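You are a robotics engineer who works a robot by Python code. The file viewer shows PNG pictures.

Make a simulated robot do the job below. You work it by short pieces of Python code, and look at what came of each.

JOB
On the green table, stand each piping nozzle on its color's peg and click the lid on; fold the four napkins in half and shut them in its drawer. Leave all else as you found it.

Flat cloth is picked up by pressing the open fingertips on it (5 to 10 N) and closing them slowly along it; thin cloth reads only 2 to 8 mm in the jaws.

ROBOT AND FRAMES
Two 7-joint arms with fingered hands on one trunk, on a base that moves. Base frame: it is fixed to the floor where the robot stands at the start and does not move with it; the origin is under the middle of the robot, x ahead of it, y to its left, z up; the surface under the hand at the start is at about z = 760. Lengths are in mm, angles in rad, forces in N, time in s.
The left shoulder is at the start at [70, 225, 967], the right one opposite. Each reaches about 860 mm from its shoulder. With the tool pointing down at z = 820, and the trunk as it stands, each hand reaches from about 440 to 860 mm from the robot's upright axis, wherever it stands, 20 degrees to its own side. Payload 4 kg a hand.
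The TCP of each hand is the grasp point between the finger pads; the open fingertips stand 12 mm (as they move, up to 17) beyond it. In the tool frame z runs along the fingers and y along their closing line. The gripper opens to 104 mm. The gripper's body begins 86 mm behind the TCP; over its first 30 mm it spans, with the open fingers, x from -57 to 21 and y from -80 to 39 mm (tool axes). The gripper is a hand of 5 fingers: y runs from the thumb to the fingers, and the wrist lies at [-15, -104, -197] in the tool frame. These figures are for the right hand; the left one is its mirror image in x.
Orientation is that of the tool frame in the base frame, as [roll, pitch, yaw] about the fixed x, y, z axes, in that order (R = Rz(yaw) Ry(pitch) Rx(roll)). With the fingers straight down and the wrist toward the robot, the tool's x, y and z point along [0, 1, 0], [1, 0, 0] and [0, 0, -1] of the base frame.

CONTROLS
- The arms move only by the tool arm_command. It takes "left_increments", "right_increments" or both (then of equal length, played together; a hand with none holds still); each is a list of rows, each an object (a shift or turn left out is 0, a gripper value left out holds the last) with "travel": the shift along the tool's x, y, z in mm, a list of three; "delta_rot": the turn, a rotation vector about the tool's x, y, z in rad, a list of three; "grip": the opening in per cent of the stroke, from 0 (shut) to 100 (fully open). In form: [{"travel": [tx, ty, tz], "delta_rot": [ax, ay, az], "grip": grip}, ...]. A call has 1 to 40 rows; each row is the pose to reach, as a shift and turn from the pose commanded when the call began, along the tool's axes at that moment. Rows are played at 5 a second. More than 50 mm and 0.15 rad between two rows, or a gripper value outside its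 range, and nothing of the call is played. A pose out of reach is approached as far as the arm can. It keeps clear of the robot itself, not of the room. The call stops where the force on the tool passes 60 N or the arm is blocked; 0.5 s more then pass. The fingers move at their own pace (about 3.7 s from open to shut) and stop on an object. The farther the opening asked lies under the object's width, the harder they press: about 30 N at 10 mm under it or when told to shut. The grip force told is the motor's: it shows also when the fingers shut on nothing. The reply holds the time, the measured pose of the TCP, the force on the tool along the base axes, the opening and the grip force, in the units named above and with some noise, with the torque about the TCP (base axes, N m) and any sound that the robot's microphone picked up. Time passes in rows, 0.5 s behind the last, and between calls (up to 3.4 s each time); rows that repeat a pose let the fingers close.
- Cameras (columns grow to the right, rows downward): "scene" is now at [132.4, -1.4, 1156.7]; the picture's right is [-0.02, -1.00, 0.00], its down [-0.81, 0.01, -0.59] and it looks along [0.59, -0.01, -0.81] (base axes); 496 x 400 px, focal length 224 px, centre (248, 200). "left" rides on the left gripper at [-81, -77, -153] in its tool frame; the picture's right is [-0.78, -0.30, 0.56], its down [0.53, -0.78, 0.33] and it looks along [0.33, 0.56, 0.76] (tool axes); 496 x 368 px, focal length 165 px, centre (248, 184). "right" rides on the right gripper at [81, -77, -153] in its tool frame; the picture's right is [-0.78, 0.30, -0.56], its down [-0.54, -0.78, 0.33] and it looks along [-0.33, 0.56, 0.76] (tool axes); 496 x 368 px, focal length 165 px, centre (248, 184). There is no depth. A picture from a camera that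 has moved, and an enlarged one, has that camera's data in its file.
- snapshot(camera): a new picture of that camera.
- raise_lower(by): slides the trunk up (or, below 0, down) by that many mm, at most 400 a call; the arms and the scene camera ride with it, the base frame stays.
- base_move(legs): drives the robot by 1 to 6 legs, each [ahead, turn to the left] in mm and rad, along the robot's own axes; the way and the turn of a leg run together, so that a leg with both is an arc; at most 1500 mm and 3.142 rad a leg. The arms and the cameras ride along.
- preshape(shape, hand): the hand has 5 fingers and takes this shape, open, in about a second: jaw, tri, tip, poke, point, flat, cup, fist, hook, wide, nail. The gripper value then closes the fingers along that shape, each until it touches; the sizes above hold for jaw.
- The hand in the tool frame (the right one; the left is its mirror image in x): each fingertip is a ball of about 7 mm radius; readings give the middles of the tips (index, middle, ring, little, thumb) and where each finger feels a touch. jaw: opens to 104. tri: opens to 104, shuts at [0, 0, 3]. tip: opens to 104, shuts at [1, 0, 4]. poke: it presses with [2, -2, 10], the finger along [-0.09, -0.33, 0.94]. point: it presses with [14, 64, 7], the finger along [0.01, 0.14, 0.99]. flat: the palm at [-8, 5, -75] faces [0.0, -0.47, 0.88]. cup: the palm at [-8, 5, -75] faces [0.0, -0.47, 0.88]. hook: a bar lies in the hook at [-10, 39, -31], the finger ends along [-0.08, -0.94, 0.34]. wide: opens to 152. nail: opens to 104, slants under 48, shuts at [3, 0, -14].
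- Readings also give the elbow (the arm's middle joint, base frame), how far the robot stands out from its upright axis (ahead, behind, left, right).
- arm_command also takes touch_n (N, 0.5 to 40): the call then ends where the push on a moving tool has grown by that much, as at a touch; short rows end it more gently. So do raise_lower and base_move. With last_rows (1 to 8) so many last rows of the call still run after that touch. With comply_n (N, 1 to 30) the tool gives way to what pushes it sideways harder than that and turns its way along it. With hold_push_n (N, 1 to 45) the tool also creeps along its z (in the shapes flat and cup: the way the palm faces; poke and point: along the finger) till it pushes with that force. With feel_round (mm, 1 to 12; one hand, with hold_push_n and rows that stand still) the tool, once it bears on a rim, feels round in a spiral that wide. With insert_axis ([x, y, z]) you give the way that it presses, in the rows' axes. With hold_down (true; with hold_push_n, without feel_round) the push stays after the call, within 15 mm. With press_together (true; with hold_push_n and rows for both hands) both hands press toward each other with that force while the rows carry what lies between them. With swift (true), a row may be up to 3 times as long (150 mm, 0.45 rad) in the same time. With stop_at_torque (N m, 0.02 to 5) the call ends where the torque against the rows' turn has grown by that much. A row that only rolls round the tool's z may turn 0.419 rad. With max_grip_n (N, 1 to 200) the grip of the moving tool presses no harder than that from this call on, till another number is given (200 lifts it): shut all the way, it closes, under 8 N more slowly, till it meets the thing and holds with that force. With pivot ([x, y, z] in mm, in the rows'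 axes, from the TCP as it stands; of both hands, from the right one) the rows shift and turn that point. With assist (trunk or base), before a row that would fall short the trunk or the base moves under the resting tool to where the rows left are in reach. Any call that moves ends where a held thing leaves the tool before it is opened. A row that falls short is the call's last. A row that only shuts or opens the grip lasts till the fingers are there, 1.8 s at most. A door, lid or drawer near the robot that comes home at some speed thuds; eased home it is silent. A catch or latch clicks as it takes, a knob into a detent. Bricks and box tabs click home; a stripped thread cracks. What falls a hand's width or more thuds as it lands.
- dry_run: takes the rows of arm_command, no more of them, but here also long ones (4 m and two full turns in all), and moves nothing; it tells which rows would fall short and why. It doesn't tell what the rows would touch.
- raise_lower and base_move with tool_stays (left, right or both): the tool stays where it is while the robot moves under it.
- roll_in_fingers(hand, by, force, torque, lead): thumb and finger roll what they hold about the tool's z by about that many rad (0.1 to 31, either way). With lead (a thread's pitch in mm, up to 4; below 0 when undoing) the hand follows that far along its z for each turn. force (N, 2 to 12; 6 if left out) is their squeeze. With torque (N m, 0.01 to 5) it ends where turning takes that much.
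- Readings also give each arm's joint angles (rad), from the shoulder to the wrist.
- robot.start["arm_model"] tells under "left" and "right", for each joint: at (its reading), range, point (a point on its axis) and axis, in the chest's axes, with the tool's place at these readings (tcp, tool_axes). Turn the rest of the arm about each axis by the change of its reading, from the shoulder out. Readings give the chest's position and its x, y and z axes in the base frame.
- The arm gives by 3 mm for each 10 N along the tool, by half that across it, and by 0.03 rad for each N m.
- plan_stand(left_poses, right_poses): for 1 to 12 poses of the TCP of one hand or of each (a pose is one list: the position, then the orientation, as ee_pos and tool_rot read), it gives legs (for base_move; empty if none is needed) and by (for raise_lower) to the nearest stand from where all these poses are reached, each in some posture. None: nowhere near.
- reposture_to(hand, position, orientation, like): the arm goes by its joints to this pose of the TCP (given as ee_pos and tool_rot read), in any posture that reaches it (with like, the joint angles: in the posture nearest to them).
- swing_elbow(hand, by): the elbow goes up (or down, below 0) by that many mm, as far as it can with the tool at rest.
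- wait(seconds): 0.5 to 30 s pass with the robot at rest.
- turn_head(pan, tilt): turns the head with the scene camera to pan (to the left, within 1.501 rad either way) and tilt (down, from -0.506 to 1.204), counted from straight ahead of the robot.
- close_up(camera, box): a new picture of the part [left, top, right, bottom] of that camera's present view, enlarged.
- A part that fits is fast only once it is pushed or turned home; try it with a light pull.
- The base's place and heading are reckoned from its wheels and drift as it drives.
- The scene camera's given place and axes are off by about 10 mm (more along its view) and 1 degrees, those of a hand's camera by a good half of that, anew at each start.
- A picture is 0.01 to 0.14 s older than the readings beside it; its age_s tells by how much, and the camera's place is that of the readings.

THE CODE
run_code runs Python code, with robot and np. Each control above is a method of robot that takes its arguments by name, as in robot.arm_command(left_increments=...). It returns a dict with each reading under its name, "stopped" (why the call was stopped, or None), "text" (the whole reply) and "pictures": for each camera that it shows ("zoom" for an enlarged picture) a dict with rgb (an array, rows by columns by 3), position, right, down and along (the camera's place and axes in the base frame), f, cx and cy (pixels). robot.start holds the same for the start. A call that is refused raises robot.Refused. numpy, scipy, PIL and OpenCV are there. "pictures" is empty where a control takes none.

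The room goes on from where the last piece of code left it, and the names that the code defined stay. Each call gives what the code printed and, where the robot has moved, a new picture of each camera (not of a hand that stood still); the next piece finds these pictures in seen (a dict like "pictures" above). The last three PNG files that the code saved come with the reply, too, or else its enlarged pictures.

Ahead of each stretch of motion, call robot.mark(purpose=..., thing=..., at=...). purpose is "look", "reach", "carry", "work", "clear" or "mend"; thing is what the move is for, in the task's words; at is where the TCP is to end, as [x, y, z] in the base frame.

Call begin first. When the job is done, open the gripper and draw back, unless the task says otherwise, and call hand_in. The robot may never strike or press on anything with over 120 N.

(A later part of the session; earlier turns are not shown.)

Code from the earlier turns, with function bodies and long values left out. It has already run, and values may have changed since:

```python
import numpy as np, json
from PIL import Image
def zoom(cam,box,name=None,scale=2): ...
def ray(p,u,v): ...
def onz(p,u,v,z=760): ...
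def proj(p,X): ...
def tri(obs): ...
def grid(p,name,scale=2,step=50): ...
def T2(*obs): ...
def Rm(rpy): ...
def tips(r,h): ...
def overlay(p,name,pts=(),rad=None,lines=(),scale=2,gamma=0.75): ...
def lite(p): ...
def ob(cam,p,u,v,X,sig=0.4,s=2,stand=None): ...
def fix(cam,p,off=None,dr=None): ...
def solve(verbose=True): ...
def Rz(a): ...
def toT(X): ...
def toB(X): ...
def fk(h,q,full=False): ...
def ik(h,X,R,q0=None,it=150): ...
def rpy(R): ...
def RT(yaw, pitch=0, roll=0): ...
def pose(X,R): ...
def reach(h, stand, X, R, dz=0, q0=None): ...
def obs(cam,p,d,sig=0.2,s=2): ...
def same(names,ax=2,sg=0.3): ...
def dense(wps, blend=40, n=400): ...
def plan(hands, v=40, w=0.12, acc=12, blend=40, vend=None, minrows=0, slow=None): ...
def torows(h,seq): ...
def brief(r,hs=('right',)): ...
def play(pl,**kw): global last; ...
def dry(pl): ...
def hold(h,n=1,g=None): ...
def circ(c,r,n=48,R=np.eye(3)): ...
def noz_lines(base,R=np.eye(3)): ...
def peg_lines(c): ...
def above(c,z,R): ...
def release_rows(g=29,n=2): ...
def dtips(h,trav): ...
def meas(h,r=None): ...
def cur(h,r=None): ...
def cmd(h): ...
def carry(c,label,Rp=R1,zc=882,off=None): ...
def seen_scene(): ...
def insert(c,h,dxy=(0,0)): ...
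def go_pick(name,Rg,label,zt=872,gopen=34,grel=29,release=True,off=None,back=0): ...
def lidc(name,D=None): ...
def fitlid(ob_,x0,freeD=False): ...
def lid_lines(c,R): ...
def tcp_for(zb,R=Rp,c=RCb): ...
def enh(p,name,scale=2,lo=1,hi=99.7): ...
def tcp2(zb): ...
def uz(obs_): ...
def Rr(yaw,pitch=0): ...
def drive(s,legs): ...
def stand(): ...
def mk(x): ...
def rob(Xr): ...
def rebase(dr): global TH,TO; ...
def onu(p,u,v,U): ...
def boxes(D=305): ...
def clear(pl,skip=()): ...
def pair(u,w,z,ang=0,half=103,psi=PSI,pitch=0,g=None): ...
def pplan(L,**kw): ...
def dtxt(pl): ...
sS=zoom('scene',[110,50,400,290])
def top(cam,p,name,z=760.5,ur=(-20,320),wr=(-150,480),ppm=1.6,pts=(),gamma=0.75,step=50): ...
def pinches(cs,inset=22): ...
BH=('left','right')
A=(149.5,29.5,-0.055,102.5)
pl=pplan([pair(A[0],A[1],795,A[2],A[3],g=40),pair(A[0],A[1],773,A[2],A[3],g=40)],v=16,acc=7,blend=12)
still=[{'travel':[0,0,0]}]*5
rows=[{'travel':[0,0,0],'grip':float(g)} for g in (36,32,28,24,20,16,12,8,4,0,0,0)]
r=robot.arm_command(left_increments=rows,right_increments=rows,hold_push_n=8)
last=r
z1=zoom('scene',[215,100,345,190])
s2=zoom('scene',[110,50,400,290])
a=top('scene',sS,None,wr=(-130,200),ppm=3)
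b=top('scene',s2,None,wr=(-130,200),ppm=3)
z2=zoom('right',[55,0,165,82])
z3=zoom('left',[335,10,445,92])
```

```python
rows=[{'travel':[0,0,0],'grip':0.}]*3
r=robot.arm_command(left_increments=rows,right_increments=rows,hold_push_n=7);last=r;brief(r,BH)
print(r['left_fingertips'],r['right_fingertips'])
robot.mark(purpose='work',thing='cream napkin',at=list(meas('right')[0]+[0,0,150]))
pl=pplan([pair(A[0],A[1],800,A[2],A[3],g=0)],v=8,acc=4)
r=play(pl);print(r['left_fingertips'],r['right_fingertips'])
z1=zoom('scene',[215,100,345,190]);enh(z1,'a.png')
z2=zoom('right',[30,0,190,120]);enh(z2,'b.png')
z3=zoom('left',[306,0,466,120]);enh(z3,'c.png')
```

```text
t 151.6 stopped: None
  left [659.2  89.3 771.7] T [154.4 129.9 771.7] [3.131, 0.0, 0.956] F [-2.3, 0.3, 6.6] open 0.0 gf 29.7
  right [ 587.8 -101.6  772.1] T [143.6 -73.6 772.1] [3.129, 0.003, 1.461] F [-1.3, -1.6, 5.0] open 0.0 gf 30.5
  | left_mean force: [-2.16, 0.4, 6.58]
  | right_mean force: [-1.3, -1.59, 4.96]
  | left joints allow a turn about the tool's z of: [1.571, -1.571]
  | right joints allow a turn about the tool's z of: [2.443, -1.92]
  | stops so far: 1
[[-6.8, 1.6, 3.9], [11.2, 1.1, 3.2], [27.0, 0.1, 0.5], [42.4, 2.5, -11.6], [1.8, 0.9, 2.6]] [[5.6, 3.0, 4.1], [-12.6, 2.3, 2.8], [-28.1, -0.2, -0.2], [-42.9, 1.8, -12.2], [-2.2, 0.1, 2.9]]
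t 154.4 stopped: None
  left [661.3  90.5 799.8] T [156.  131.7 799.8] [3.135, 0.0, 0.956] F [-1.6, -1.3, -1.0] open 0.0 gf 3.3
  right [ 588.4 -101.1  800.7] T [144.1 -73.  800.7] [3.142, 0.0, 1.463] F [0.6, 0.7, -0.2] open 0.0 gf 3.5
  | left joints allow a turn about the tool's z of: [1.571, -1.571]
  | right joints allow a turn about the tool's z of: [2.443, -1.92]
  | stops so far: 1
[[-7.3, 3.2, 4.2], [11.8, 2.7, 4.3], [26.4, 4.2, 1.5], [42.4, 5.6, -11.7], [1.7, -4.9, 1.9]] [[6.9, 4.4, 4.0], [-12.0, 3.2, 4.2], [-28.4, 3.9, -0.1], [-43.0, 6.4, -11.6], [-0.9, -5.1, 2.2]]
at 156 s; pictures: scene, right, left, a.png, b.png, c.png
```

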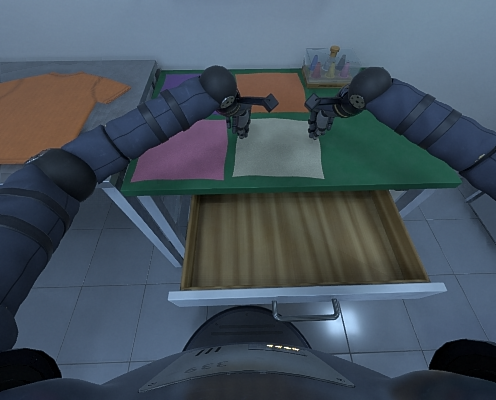

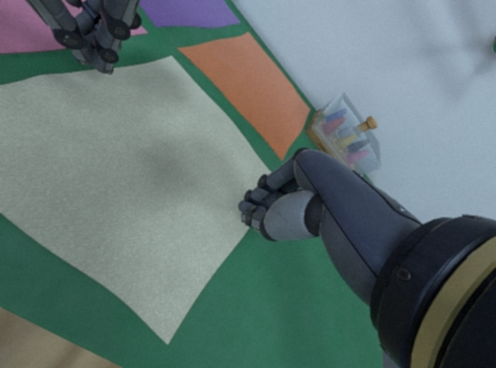

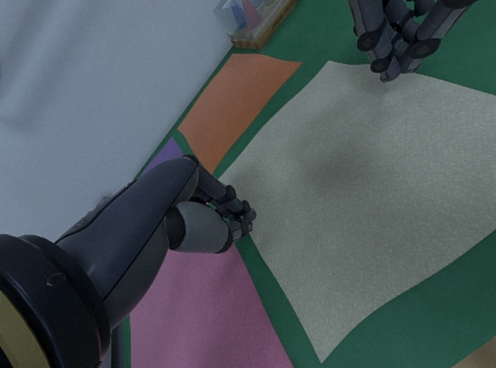

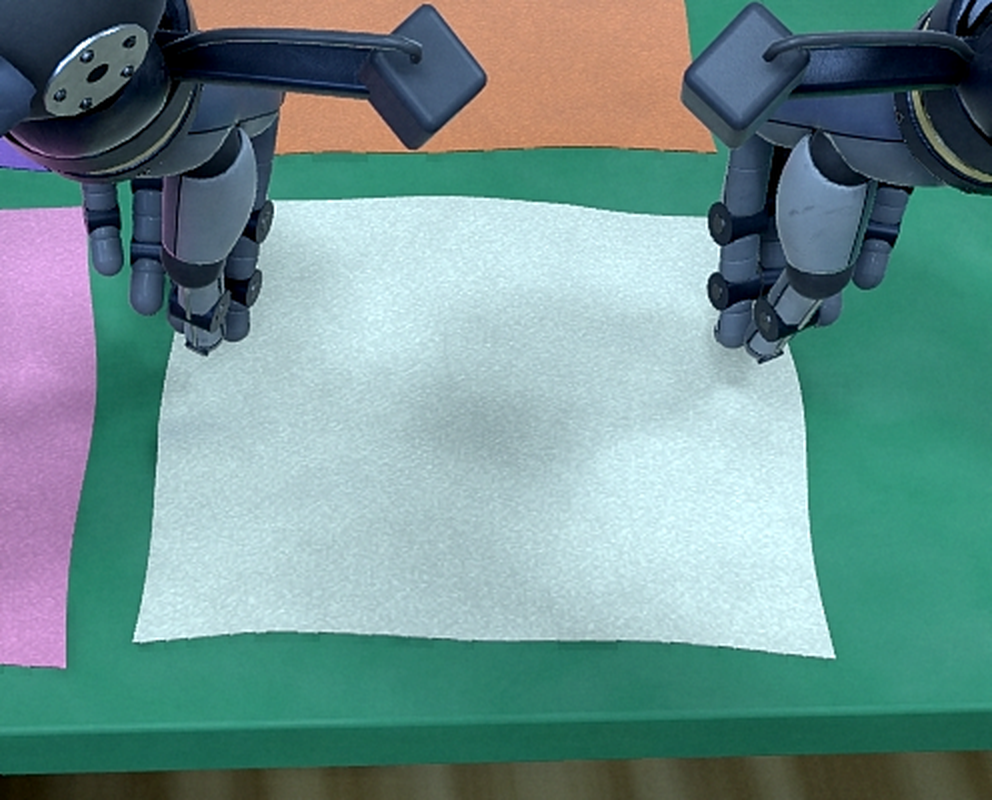

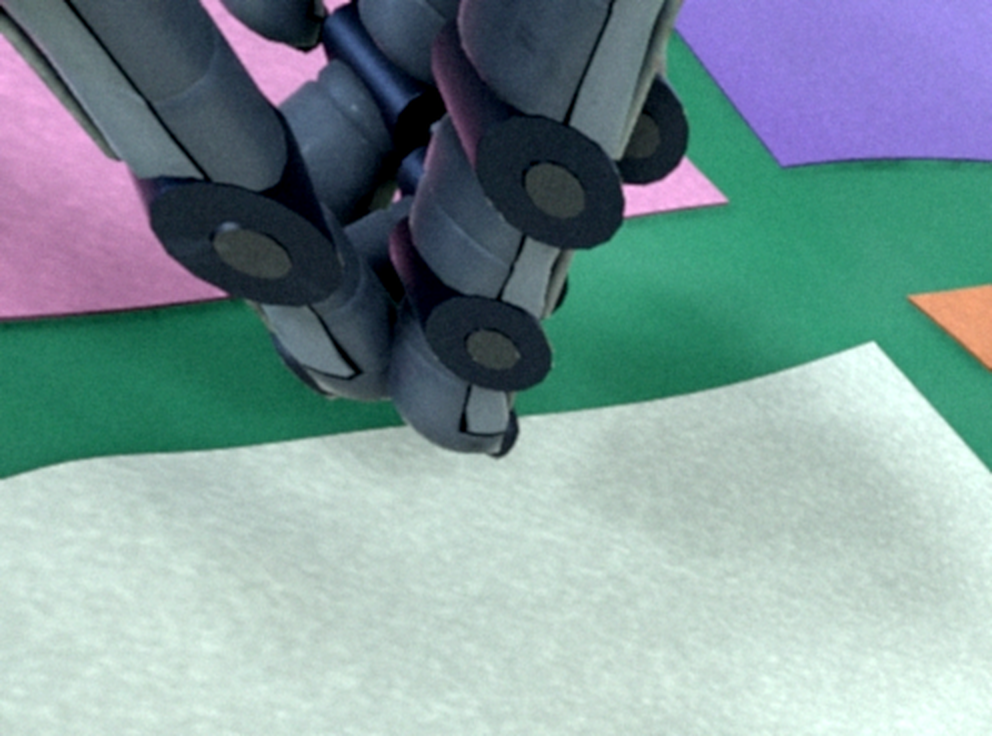

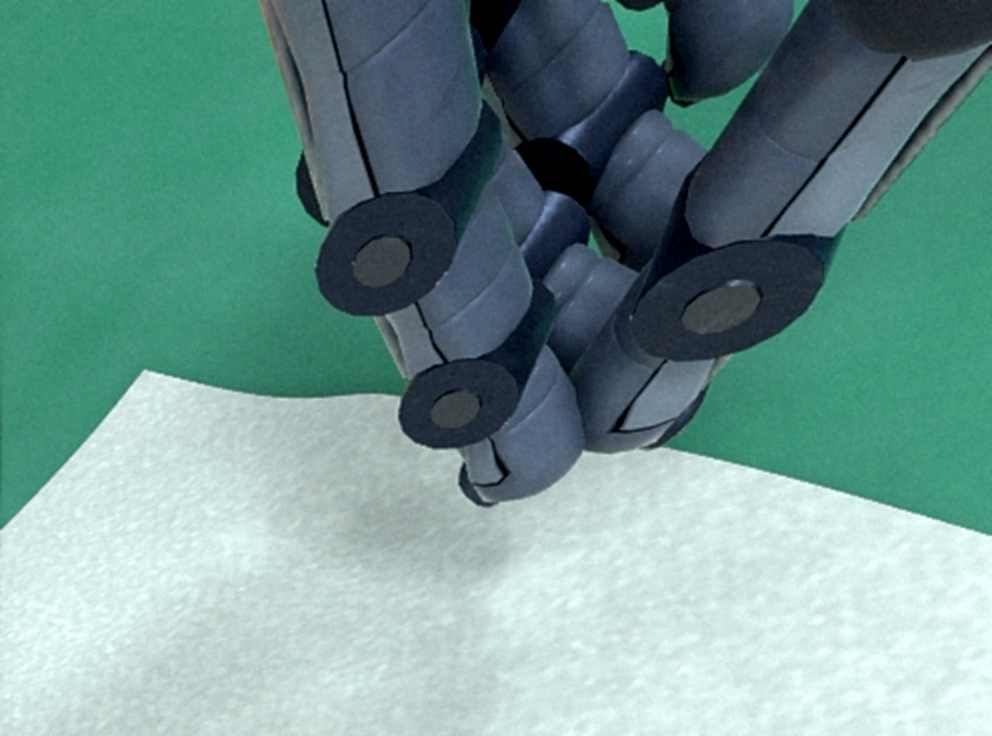

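```python
robot.mark(purpose='mend',thing='cream napkin',at=list(toB([143,-66,772])))
A=(148.0,29.5,-0.055,96)
PIT=np.radians(1.5)
pl=pplan([pair(A[0],A[1],786,A[2],A[3],psi=0.22,pitch=PIT,g=86),pair(A[0],A[1],774,A[2],A[3],psi=0.22,pitch=PIT,g=86)],v=8,acc=4,blend=3,minrows=15)
print(dtxt(pl))
r=play(pl)
still=[{'travel':[0,0,0]}]*6
r=robot.arm_command(left_increments=still,right_increments=still,hold_push_n=8);last=r;brief(r,BH)
print(r['left_fingertips'],r['right_fingertips'],r['left_moment'],r['right_moment'])
sA=zoom('scene',[110,50,400,290])
z2=zoom('right',[0,0,200,120]);enh(z2,'b.png')
z3=zoom('left',[296,0,496,120]);enh(z3,'c.png')
```

```text
every row is in reach
t 160.9 stopped: None
  left [656.9  84.5 773.4] T [153.6 124.6 773.4] [3.121, -0.005, 0.992] F [0.1, -1.1, 0.8] open 93.0 gf 0.0
  right [589.1 -95.3 773.5] T [143.  -67.2 773.5] [3.121, 0.003, 1.436] F [0.7, -0.2, 2.1] open 91.2 gf 0.0
  | left joints allow a turn about the tool's z of: [1.571, -1.571]
  | right joints allow a turn about the tool's z of: [2.443, -1.92]
  | stops so far: 1
t 162.6 stopped: None
  left [655.8  85.6 771.9] T [152.3 125.3 771.9] [3.122, -0.007, 0.992] F [0.3, -0.4, 7.4] open 86.4 gf 1.9
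  right [589.7 -94.4 773.1] T [143.3 -66.2 773.1] [3.122, 0.003, 1.428] F [1.4, -1.2, 8.2] open 95.4 gf 0.0
  | left_mean force: [-1.11, 0.15, 6.54]
  | right_mean force: [0.92, -0.37, 6.44]
  | left joints allow a turn about the tool's z of: [1.571, -1.571]
  | right joints allow a turn about the tool's z of: [2.443, -1.92]
  | stops so far: 1
[[-6.2, 51.6, 5.0], [10.8, 48.1, 3.4], [26.9, 46.9, 1.1], [42.8, 46.8, -13.5], [0.0, -50.3, 2.4]] [[6.1, 49.9, 5.0], [-11.6, 51.7, 4.1], [-27.2, 51.6, -0.6], [-43.4, 52.4, -16.2], [-1.2, -52.3, 3.8]] [0.42, 0.48, -0.08] [0.27, 0.34, 0.24]
at 163 s; pictures: scene, right, left, b.png, c.png
```

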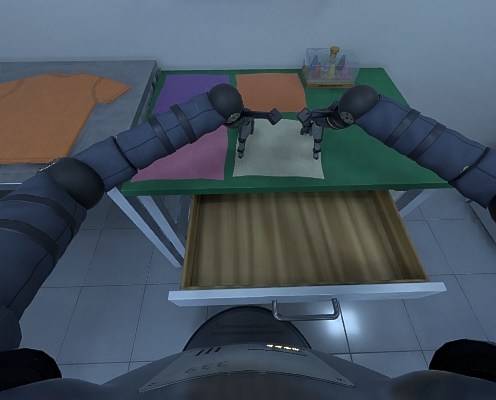

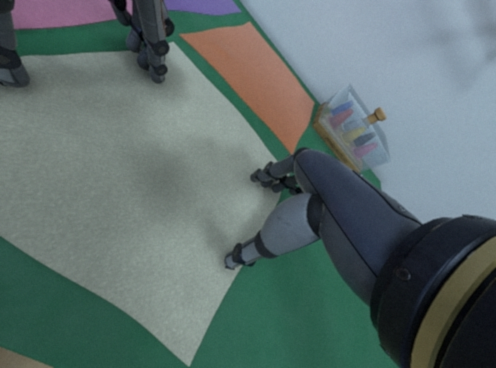

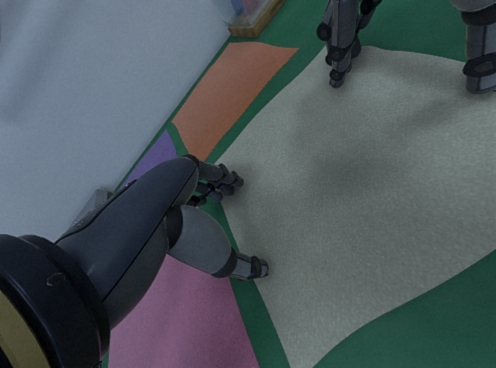

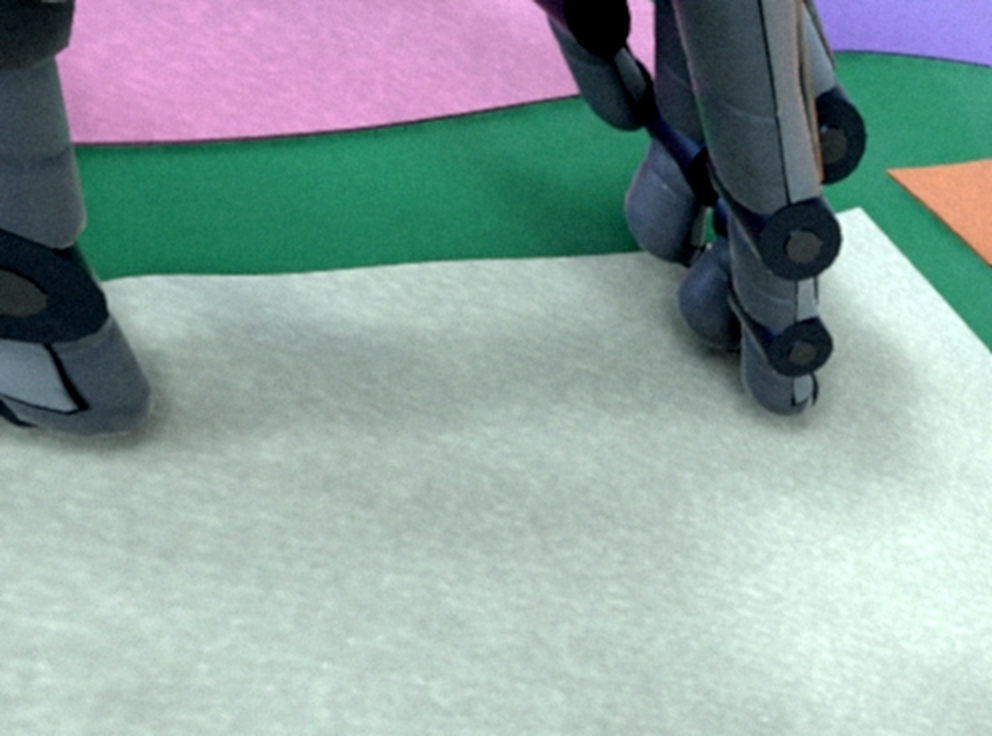

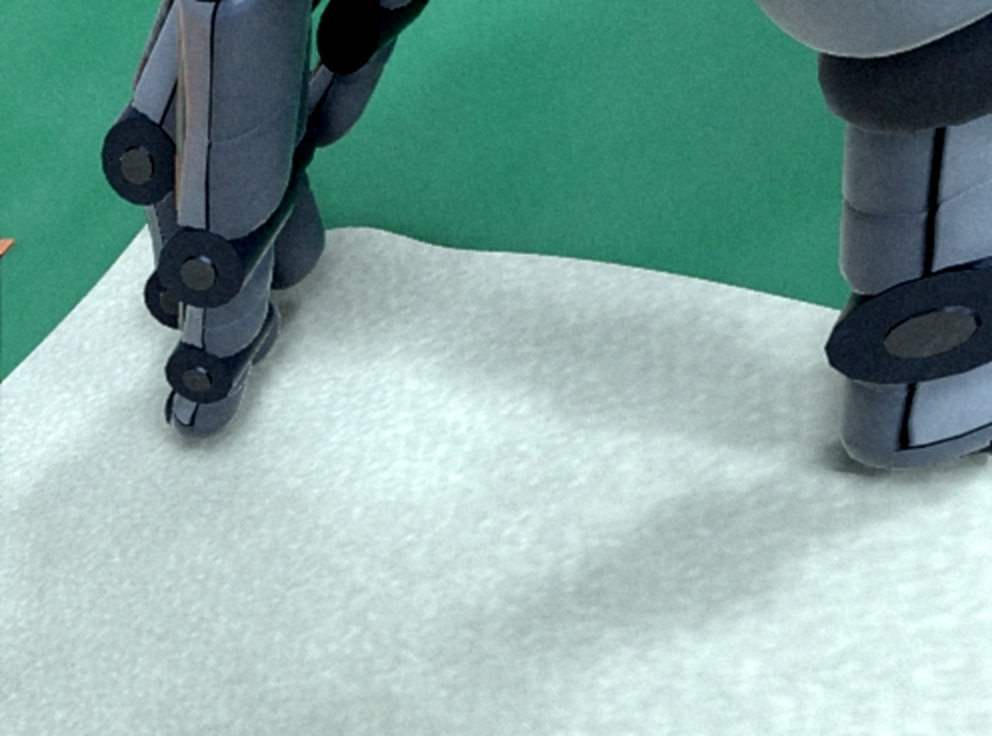

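```python
robot.mark(purpose='work',thing='cream napkin',at=list(meas('right')[0]))
rows=[{'travel':[0,0,0],'grip':float(g)} for g in np.arange(82,45,-4)]
r=robot.arm_command(left_increments=rows,right_increments=rows,hold_push_n=8);last=r;brief(r,BH)
print(r['left_fingertips'],r['right_fingertips'],r['left_moment'],r['right_moment'])
z1=zoom('scene',[215,100,345,190]);enh(z1,'a.png')
z2=zoom('right',[0,0,200,120]);enh(z2,'b.png')
z3=zoom('left',[296,0,496,120]);enh(z3,'c.png')
```

```text
t 165.8 stopped: stopped in row 6 (left hand): the held thing left the tool; the commanded pose is now the measured one
  left [657.2  84.4 772.3] T [154.  124.6 772.3] [3.124, -0.007, 0.992] F [1.4, -2.0, 2.0] open 65.7 gf 0.1
  right [589.2 -94.  772.5] T [142.7 -66.  772.5] [3.124, 0.003, 1.429] F [0.8, -0.5, 2.1] open 67.2 gf 0.2
  | left_mean force: [-2.12, 0.01, 7.48]
  | right_mean force: [1.33, 0.23, 7.0]
  | left joints allow a turn about the tool's z of: [1.571, -1.571]
  | right joints allow a turn about the tool's z of: [2.443, -1.92]
  | stops so far: 1
  | stopped in row 6 (left hand): the held thing left the tool; the commanded pose is now the measured one
[[-6.4, 38.8, 4.2], [11.0, 38.8, 4.9], [26.7, 39.2, -0.2], [41.9, 42.0, -12.2], [0.2, -43.0, 3.0]] [[6.4, 39.5, 3.4], [-11.4, 39.0, 4.1], [-27.1, 40.5, 0.8], [-41.2, 35.3, -10.4], [-0.2, -43.4, 3.5]] [0.04, 0.13, 0.0] [0.04, 0.0, 0.22]
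at 166 s; pictures: scene, right, left, a.png, b.png, c.png
```

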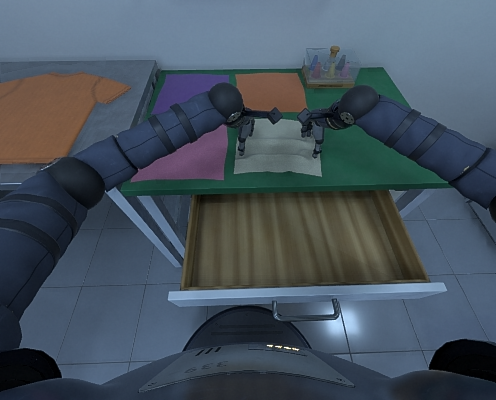

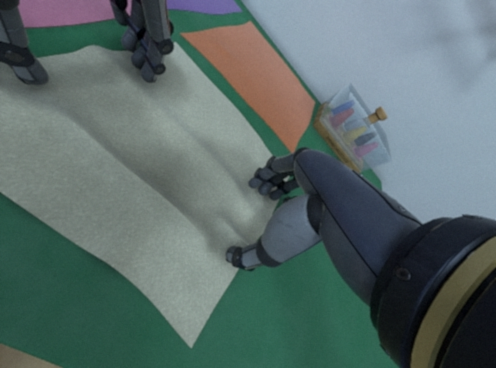

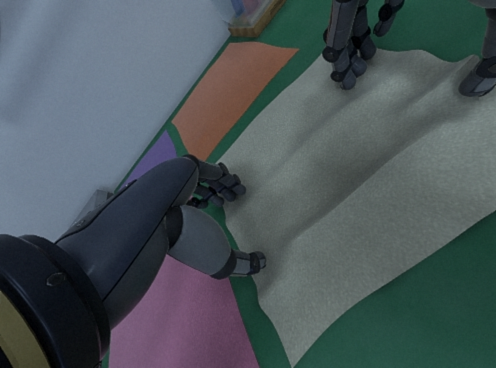

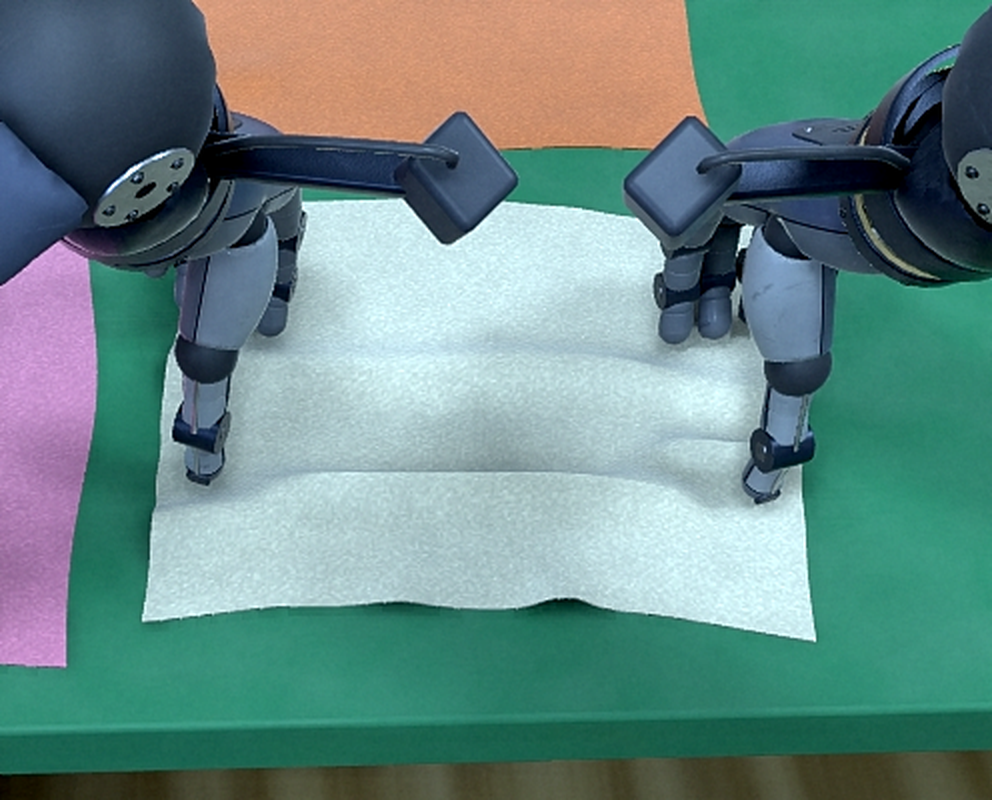

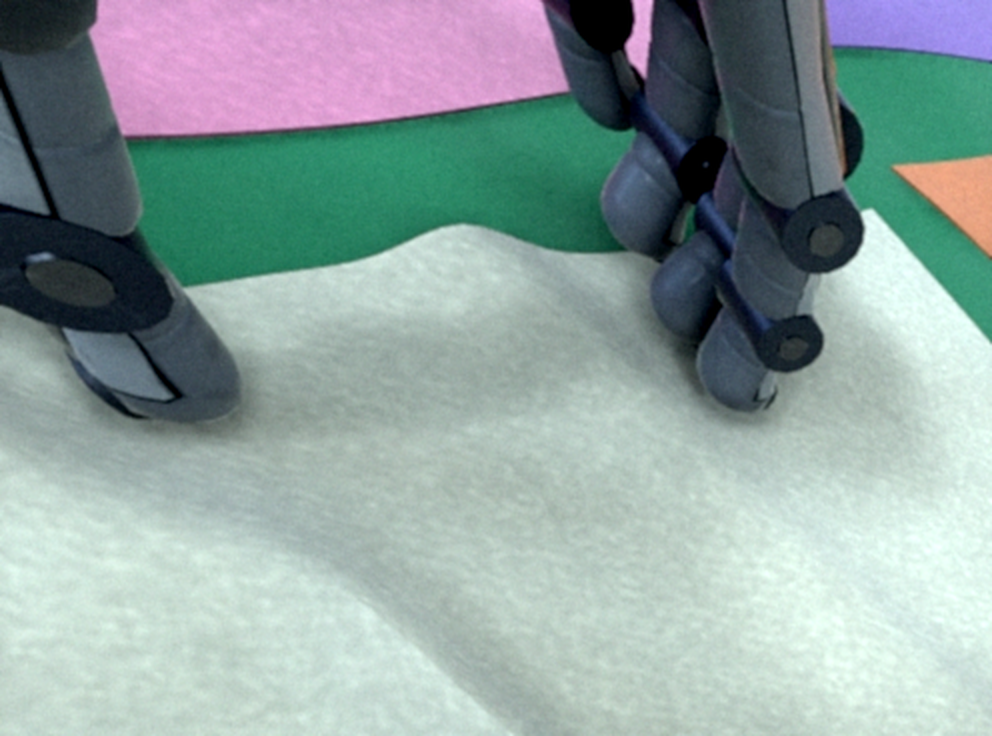

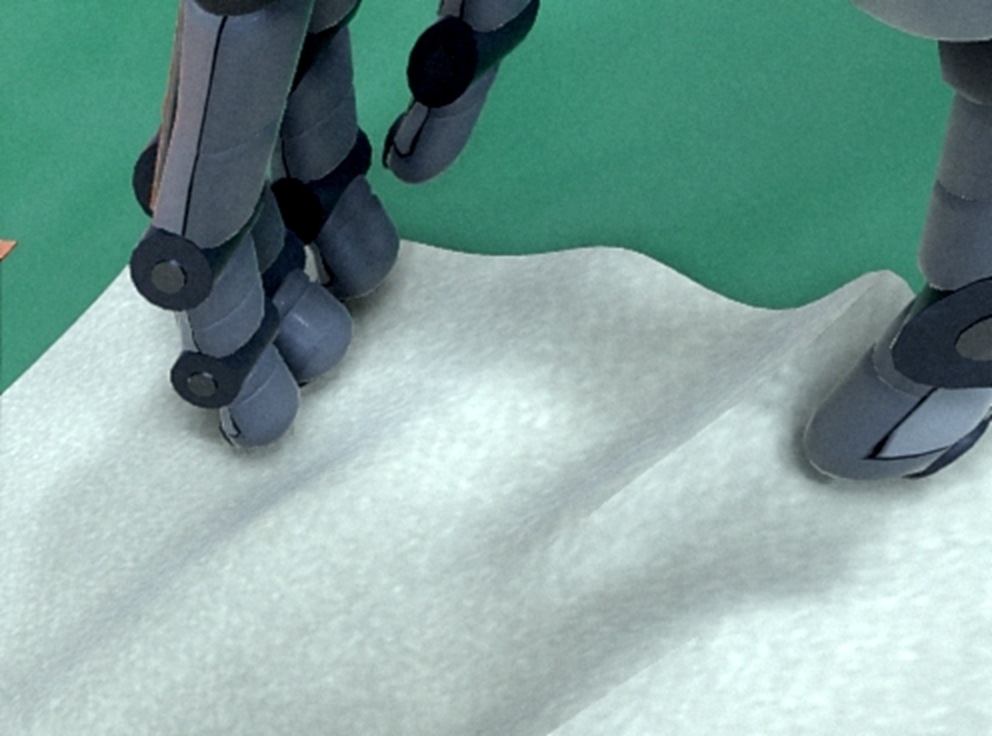

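```python
rows=[{'travel':[0,0,0]}]*4+[{'travel':[0,0,0],'grip':0.}]*5
r=robot.arm_command(left_increments=rows,right_increments=rows,hold_push_n=8);last=r;brief(r,BH)
print(r['left_fingertips'],r['right_fingertips'],r['left_moment'],r['right_moment'])
z1=zoom('scene',[215,100,345,190]);enh(z1,'a.png')
z2=zoom('right',[0,0,200,120]);enh(z2,'b.png')
z3=zoom('left',[296,0,496,120]);enh(z3,'c.png')
```

```text
t 173.0 stopped: None
  left [656.6  84.9 771.8] T [153.2 124.9 771.8] [3.114, -0.005, 0.992] F [1.4, -0.6, 8.5] open 0.0 gf 30.0
  right [586.9 -93.6 772.8] T [140.4 -66.3 772.8] [3.128, 0.004, 1.429] F [-0.3, -0.1, 8.6] open 65.4 gf 0.0
  | left_mean force: [1.03, -0.76, 7.79]
  | right_mean force: [-2.38, 0.33, 7.65]
  | left joints allow a turn about the tool's z of: [1.571, -1.571]
  | right joints allow a turn about the tool's z of: [2.443, -1.92]
  | stops so far: 1
[[-5.7, 2.5, 4.5], [11.1, -5.5, 2.1], [26.7, 0.1, -0.2], [41.9, 1.3, -12.5], [-2.9, -9.7, -0.1]] [[6.4, 39.5, 3.4], [-11.4, 39.8, 3.0], [-27.1, 40.5, 0.8], [-41.1, 36.2, -11.0], [-0.3, -39.8, 3.2]] [0.13, 0.12, -0.05] [-0.09, 0.31, 0.37]
at 174 s; pictures: scene, right, left, a.png, b.png, c.png
```

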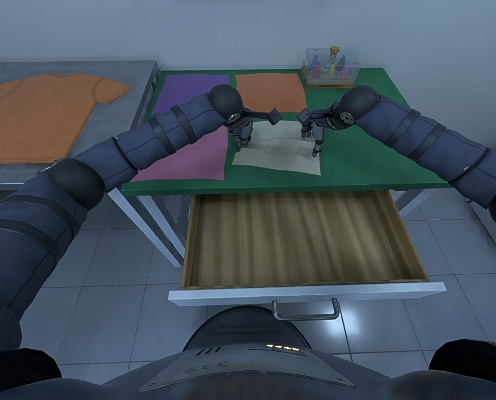

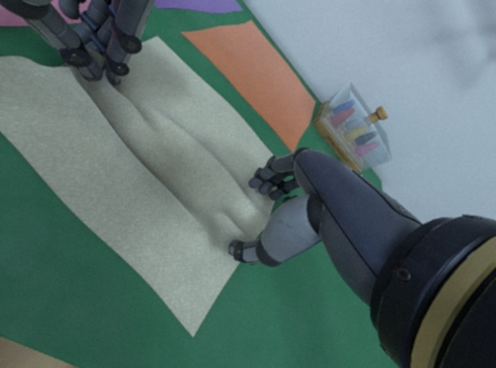

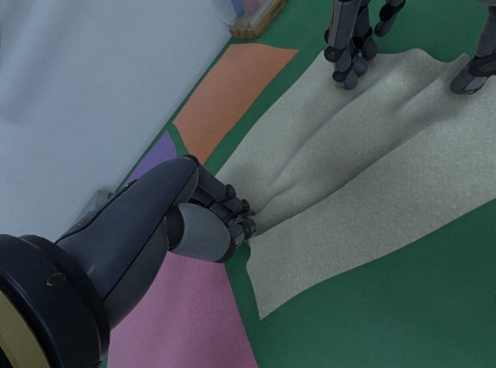

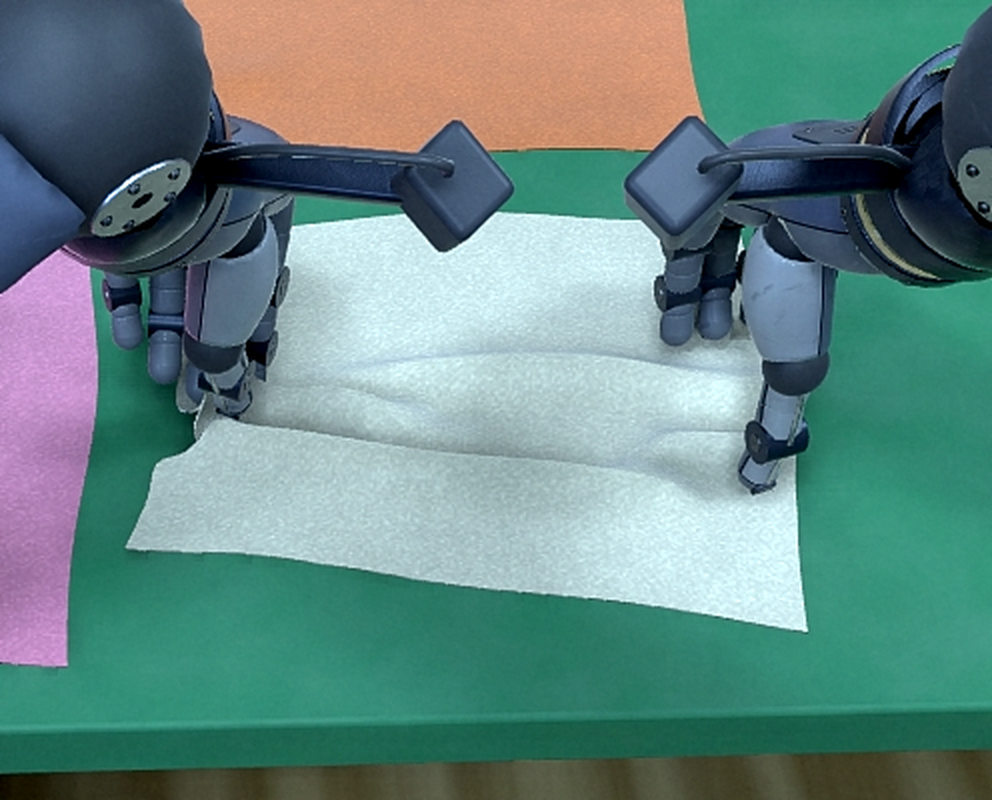

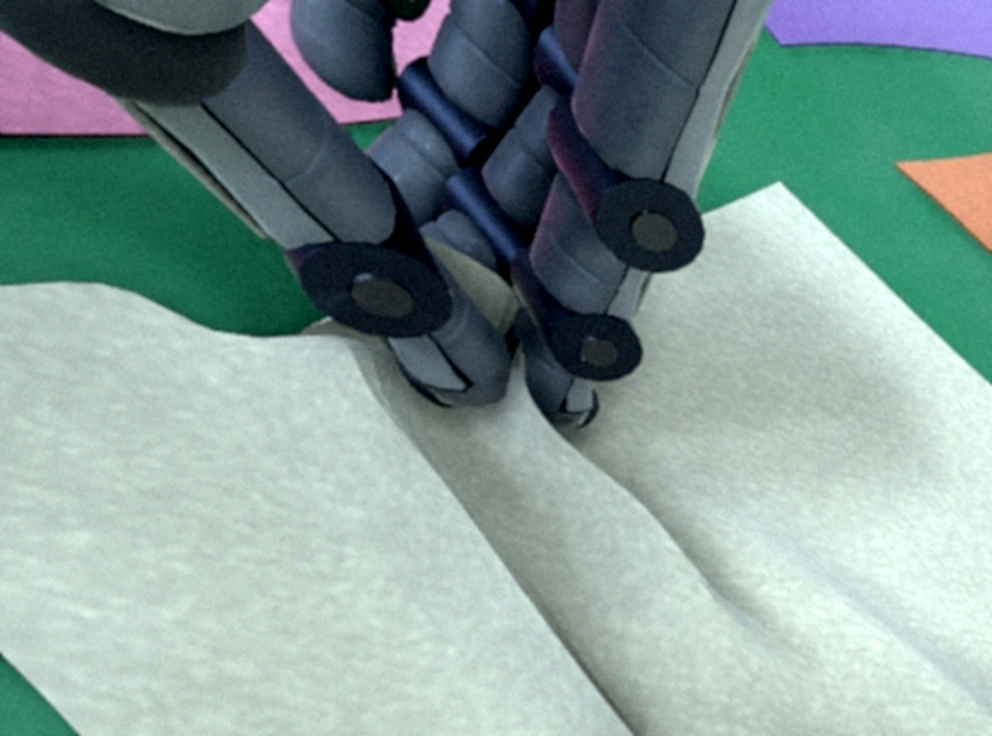

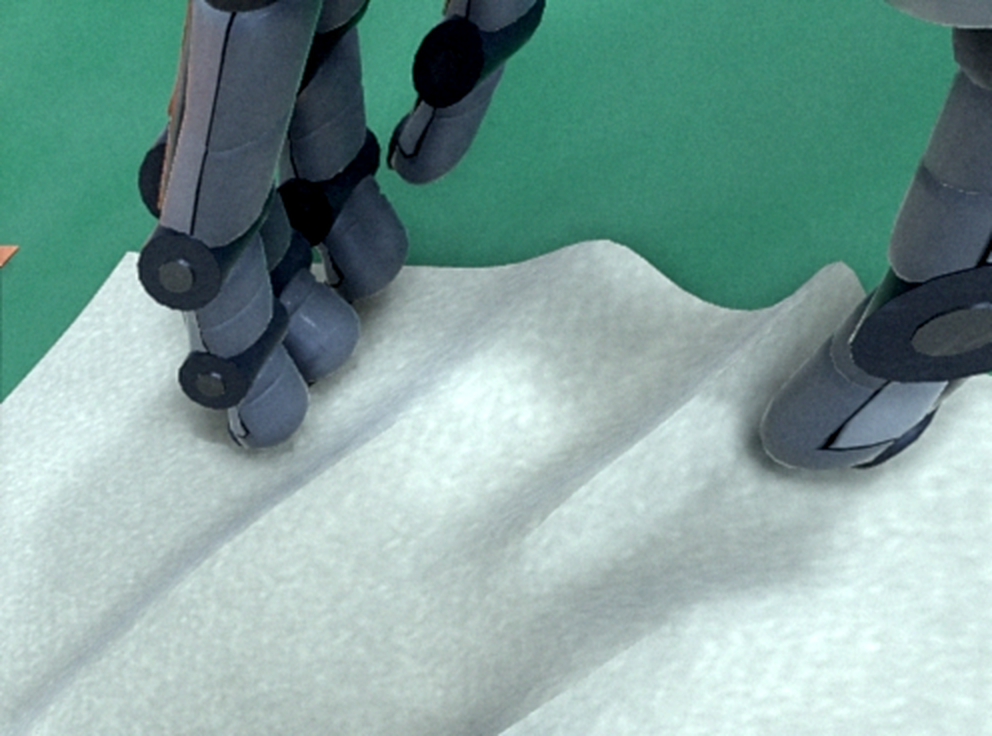

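```python
rows=[{'travel':[0,0,0],'grip':30.}]+[{'travel':[0,0,0],'grip':0.} for i in range(3)]
r=robot.arm_command(right_increments=rows,hold_push_n=8);last=r;brief(r,BH)
print(r['left_fingertips'],r['right_fingertips'],r['left_moment'],r['right_moment'])
z1=zoom('scene',[215,100,345,190]);enh(z1,'a.png')
z2=zoom('right',[0,0,200,120]);enh(z2,'b.png')
z3=zoom('left',[296,0,496,120]);enh(z3,'c.png')
```

```text
t 182.7 stopped: None
  left [656.7  84.9 771.8] T [153.3 124.9 771.8] [3.114, -0.005, 0.992] F [0.8, -1.3, 8.7] open 0.0 gf 30.3
  right [589.1 -93.4 774. ] T [142.4 -65.4 774. ] [3.114, 0.002, 1.429] F [3.3, 0.9, 9.7] open 1.2 gf 30.1
  | left_mean force: [1.01, -0.53, 8.65]
  | right_mean force: [0.29, 0.57, 7.97]
  | right joints allow a turn about the tool's z of: [2.443, -1.92]
  | stops so far: 1
[[-5.7, 2.5, 4.5], [11.1, -5.5, 2.1], [26.7, 0.1, -0.2], [41.9, 1.3, -12.5], [-2.9, -9.7, -0.1]] [[6.3, -1.5, 2.3], [-10.9, -0.9, 3.8], [-27.0, -0.3, 0.7], [-42.9, 39.0, -11.5], [1.3, -15.9, 0.2]] [0.11, 0.06, -0.02] [0.11, -0.24, 0.19]
at 183 s; pictures: scene, right, a.png, b.png, c.png
```

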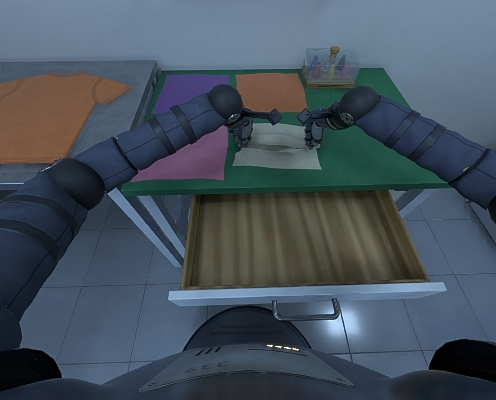

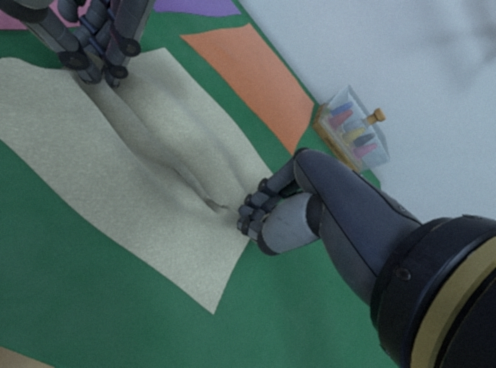

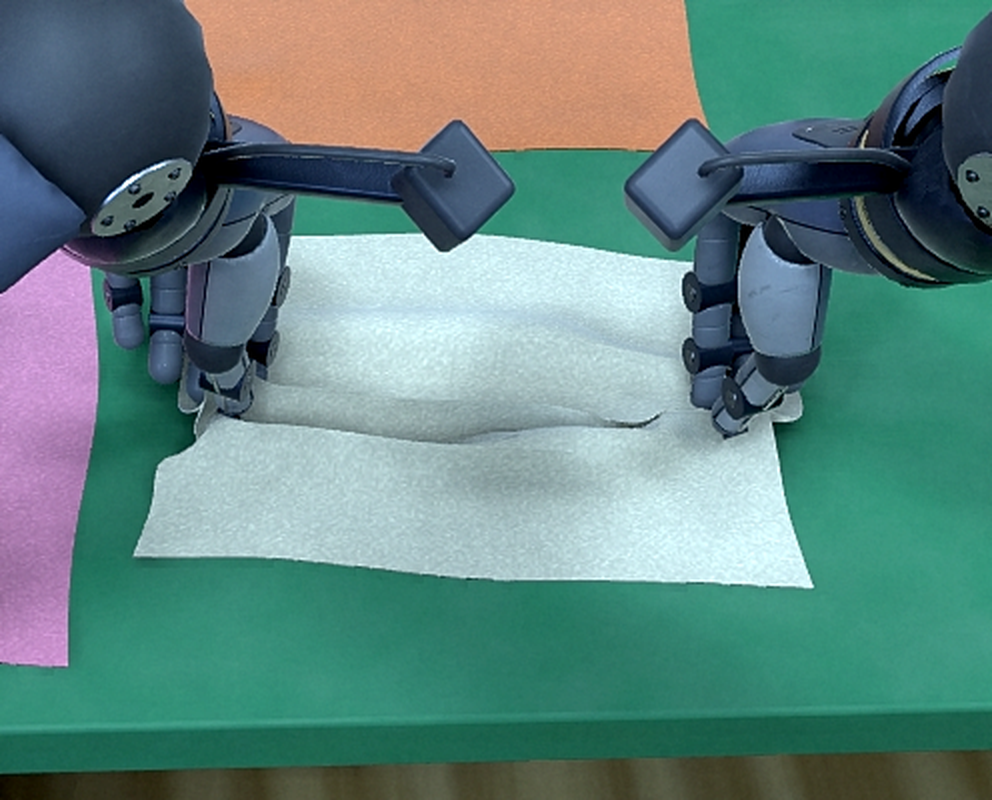

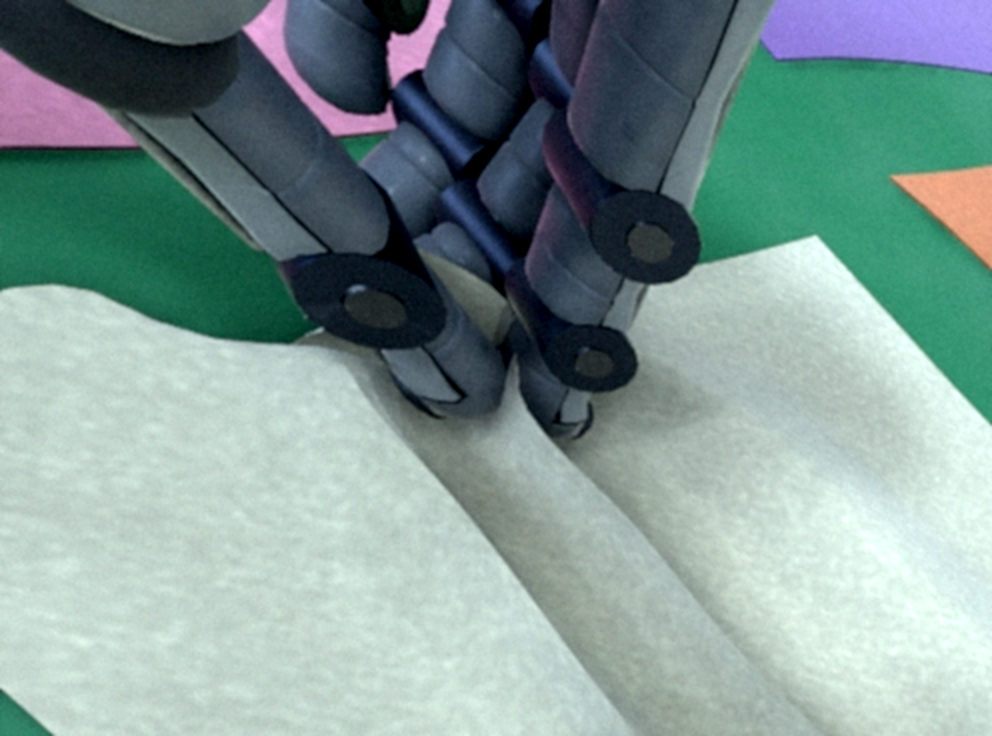

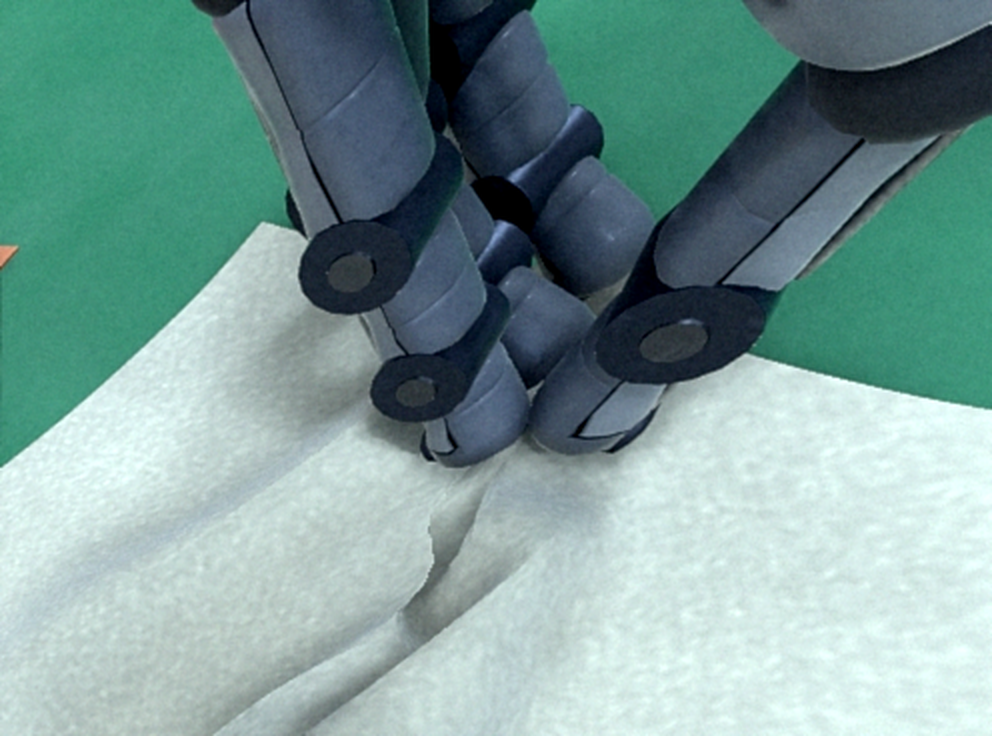

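```python
pl=pplan([pair(A[0],A[1],812,A[2],A[3],psi=0.22,g=0)],v=8,acc=4)
r=play(pl);print(r['left_fingertips'],r['right_fingertips'])
z1=zoom('scene',[215,90,345,190]);enh(z1,'a.png')
z2=zoom('right',[0,0,300,220]);enh(z2,'b.png')
z3=zoom('left',[196,0,496,220]);enh(z3,'c.png')
```

```text
t 184.7 stopped: None
  left [657.4  85.6 812. ] T [153.8 125.8 812. ] [-3.14, 0.002, 0.993] F [-0.7, -1.4, -0.6] open 0.0 gf 29.7
  right [589.3 -94.2 812.5] T [142.8 -66.1 812.5] [3.142, -0.002, 1.429] F [0.2, 0.0, -2.1] open 0.0 gf 29.9
  | left joints allow a turn about the tool's z of: [1.571, -1.571]
  | right joints allow a turn about the tool's z of: [2.443, -1.92]
  | stops so far: 1
[[-5.9, 2.9, 3.8], [11.1, -5.5, 2.1], [26.7, 0.1, -0.2], [41.9, 1.3, -12.5], [-2.9, -9.7, -0.1]] [[6.6, 0.1, 2.8], [-11.0, -3.9, 3.2], [-27.0, -0.3, 0.7], [-43.1, 37.0, -11.9], [3.4, -11.9, 1.3]]
at 186 s; pictures: scene, right, left, a.png, b.png, c.png
```

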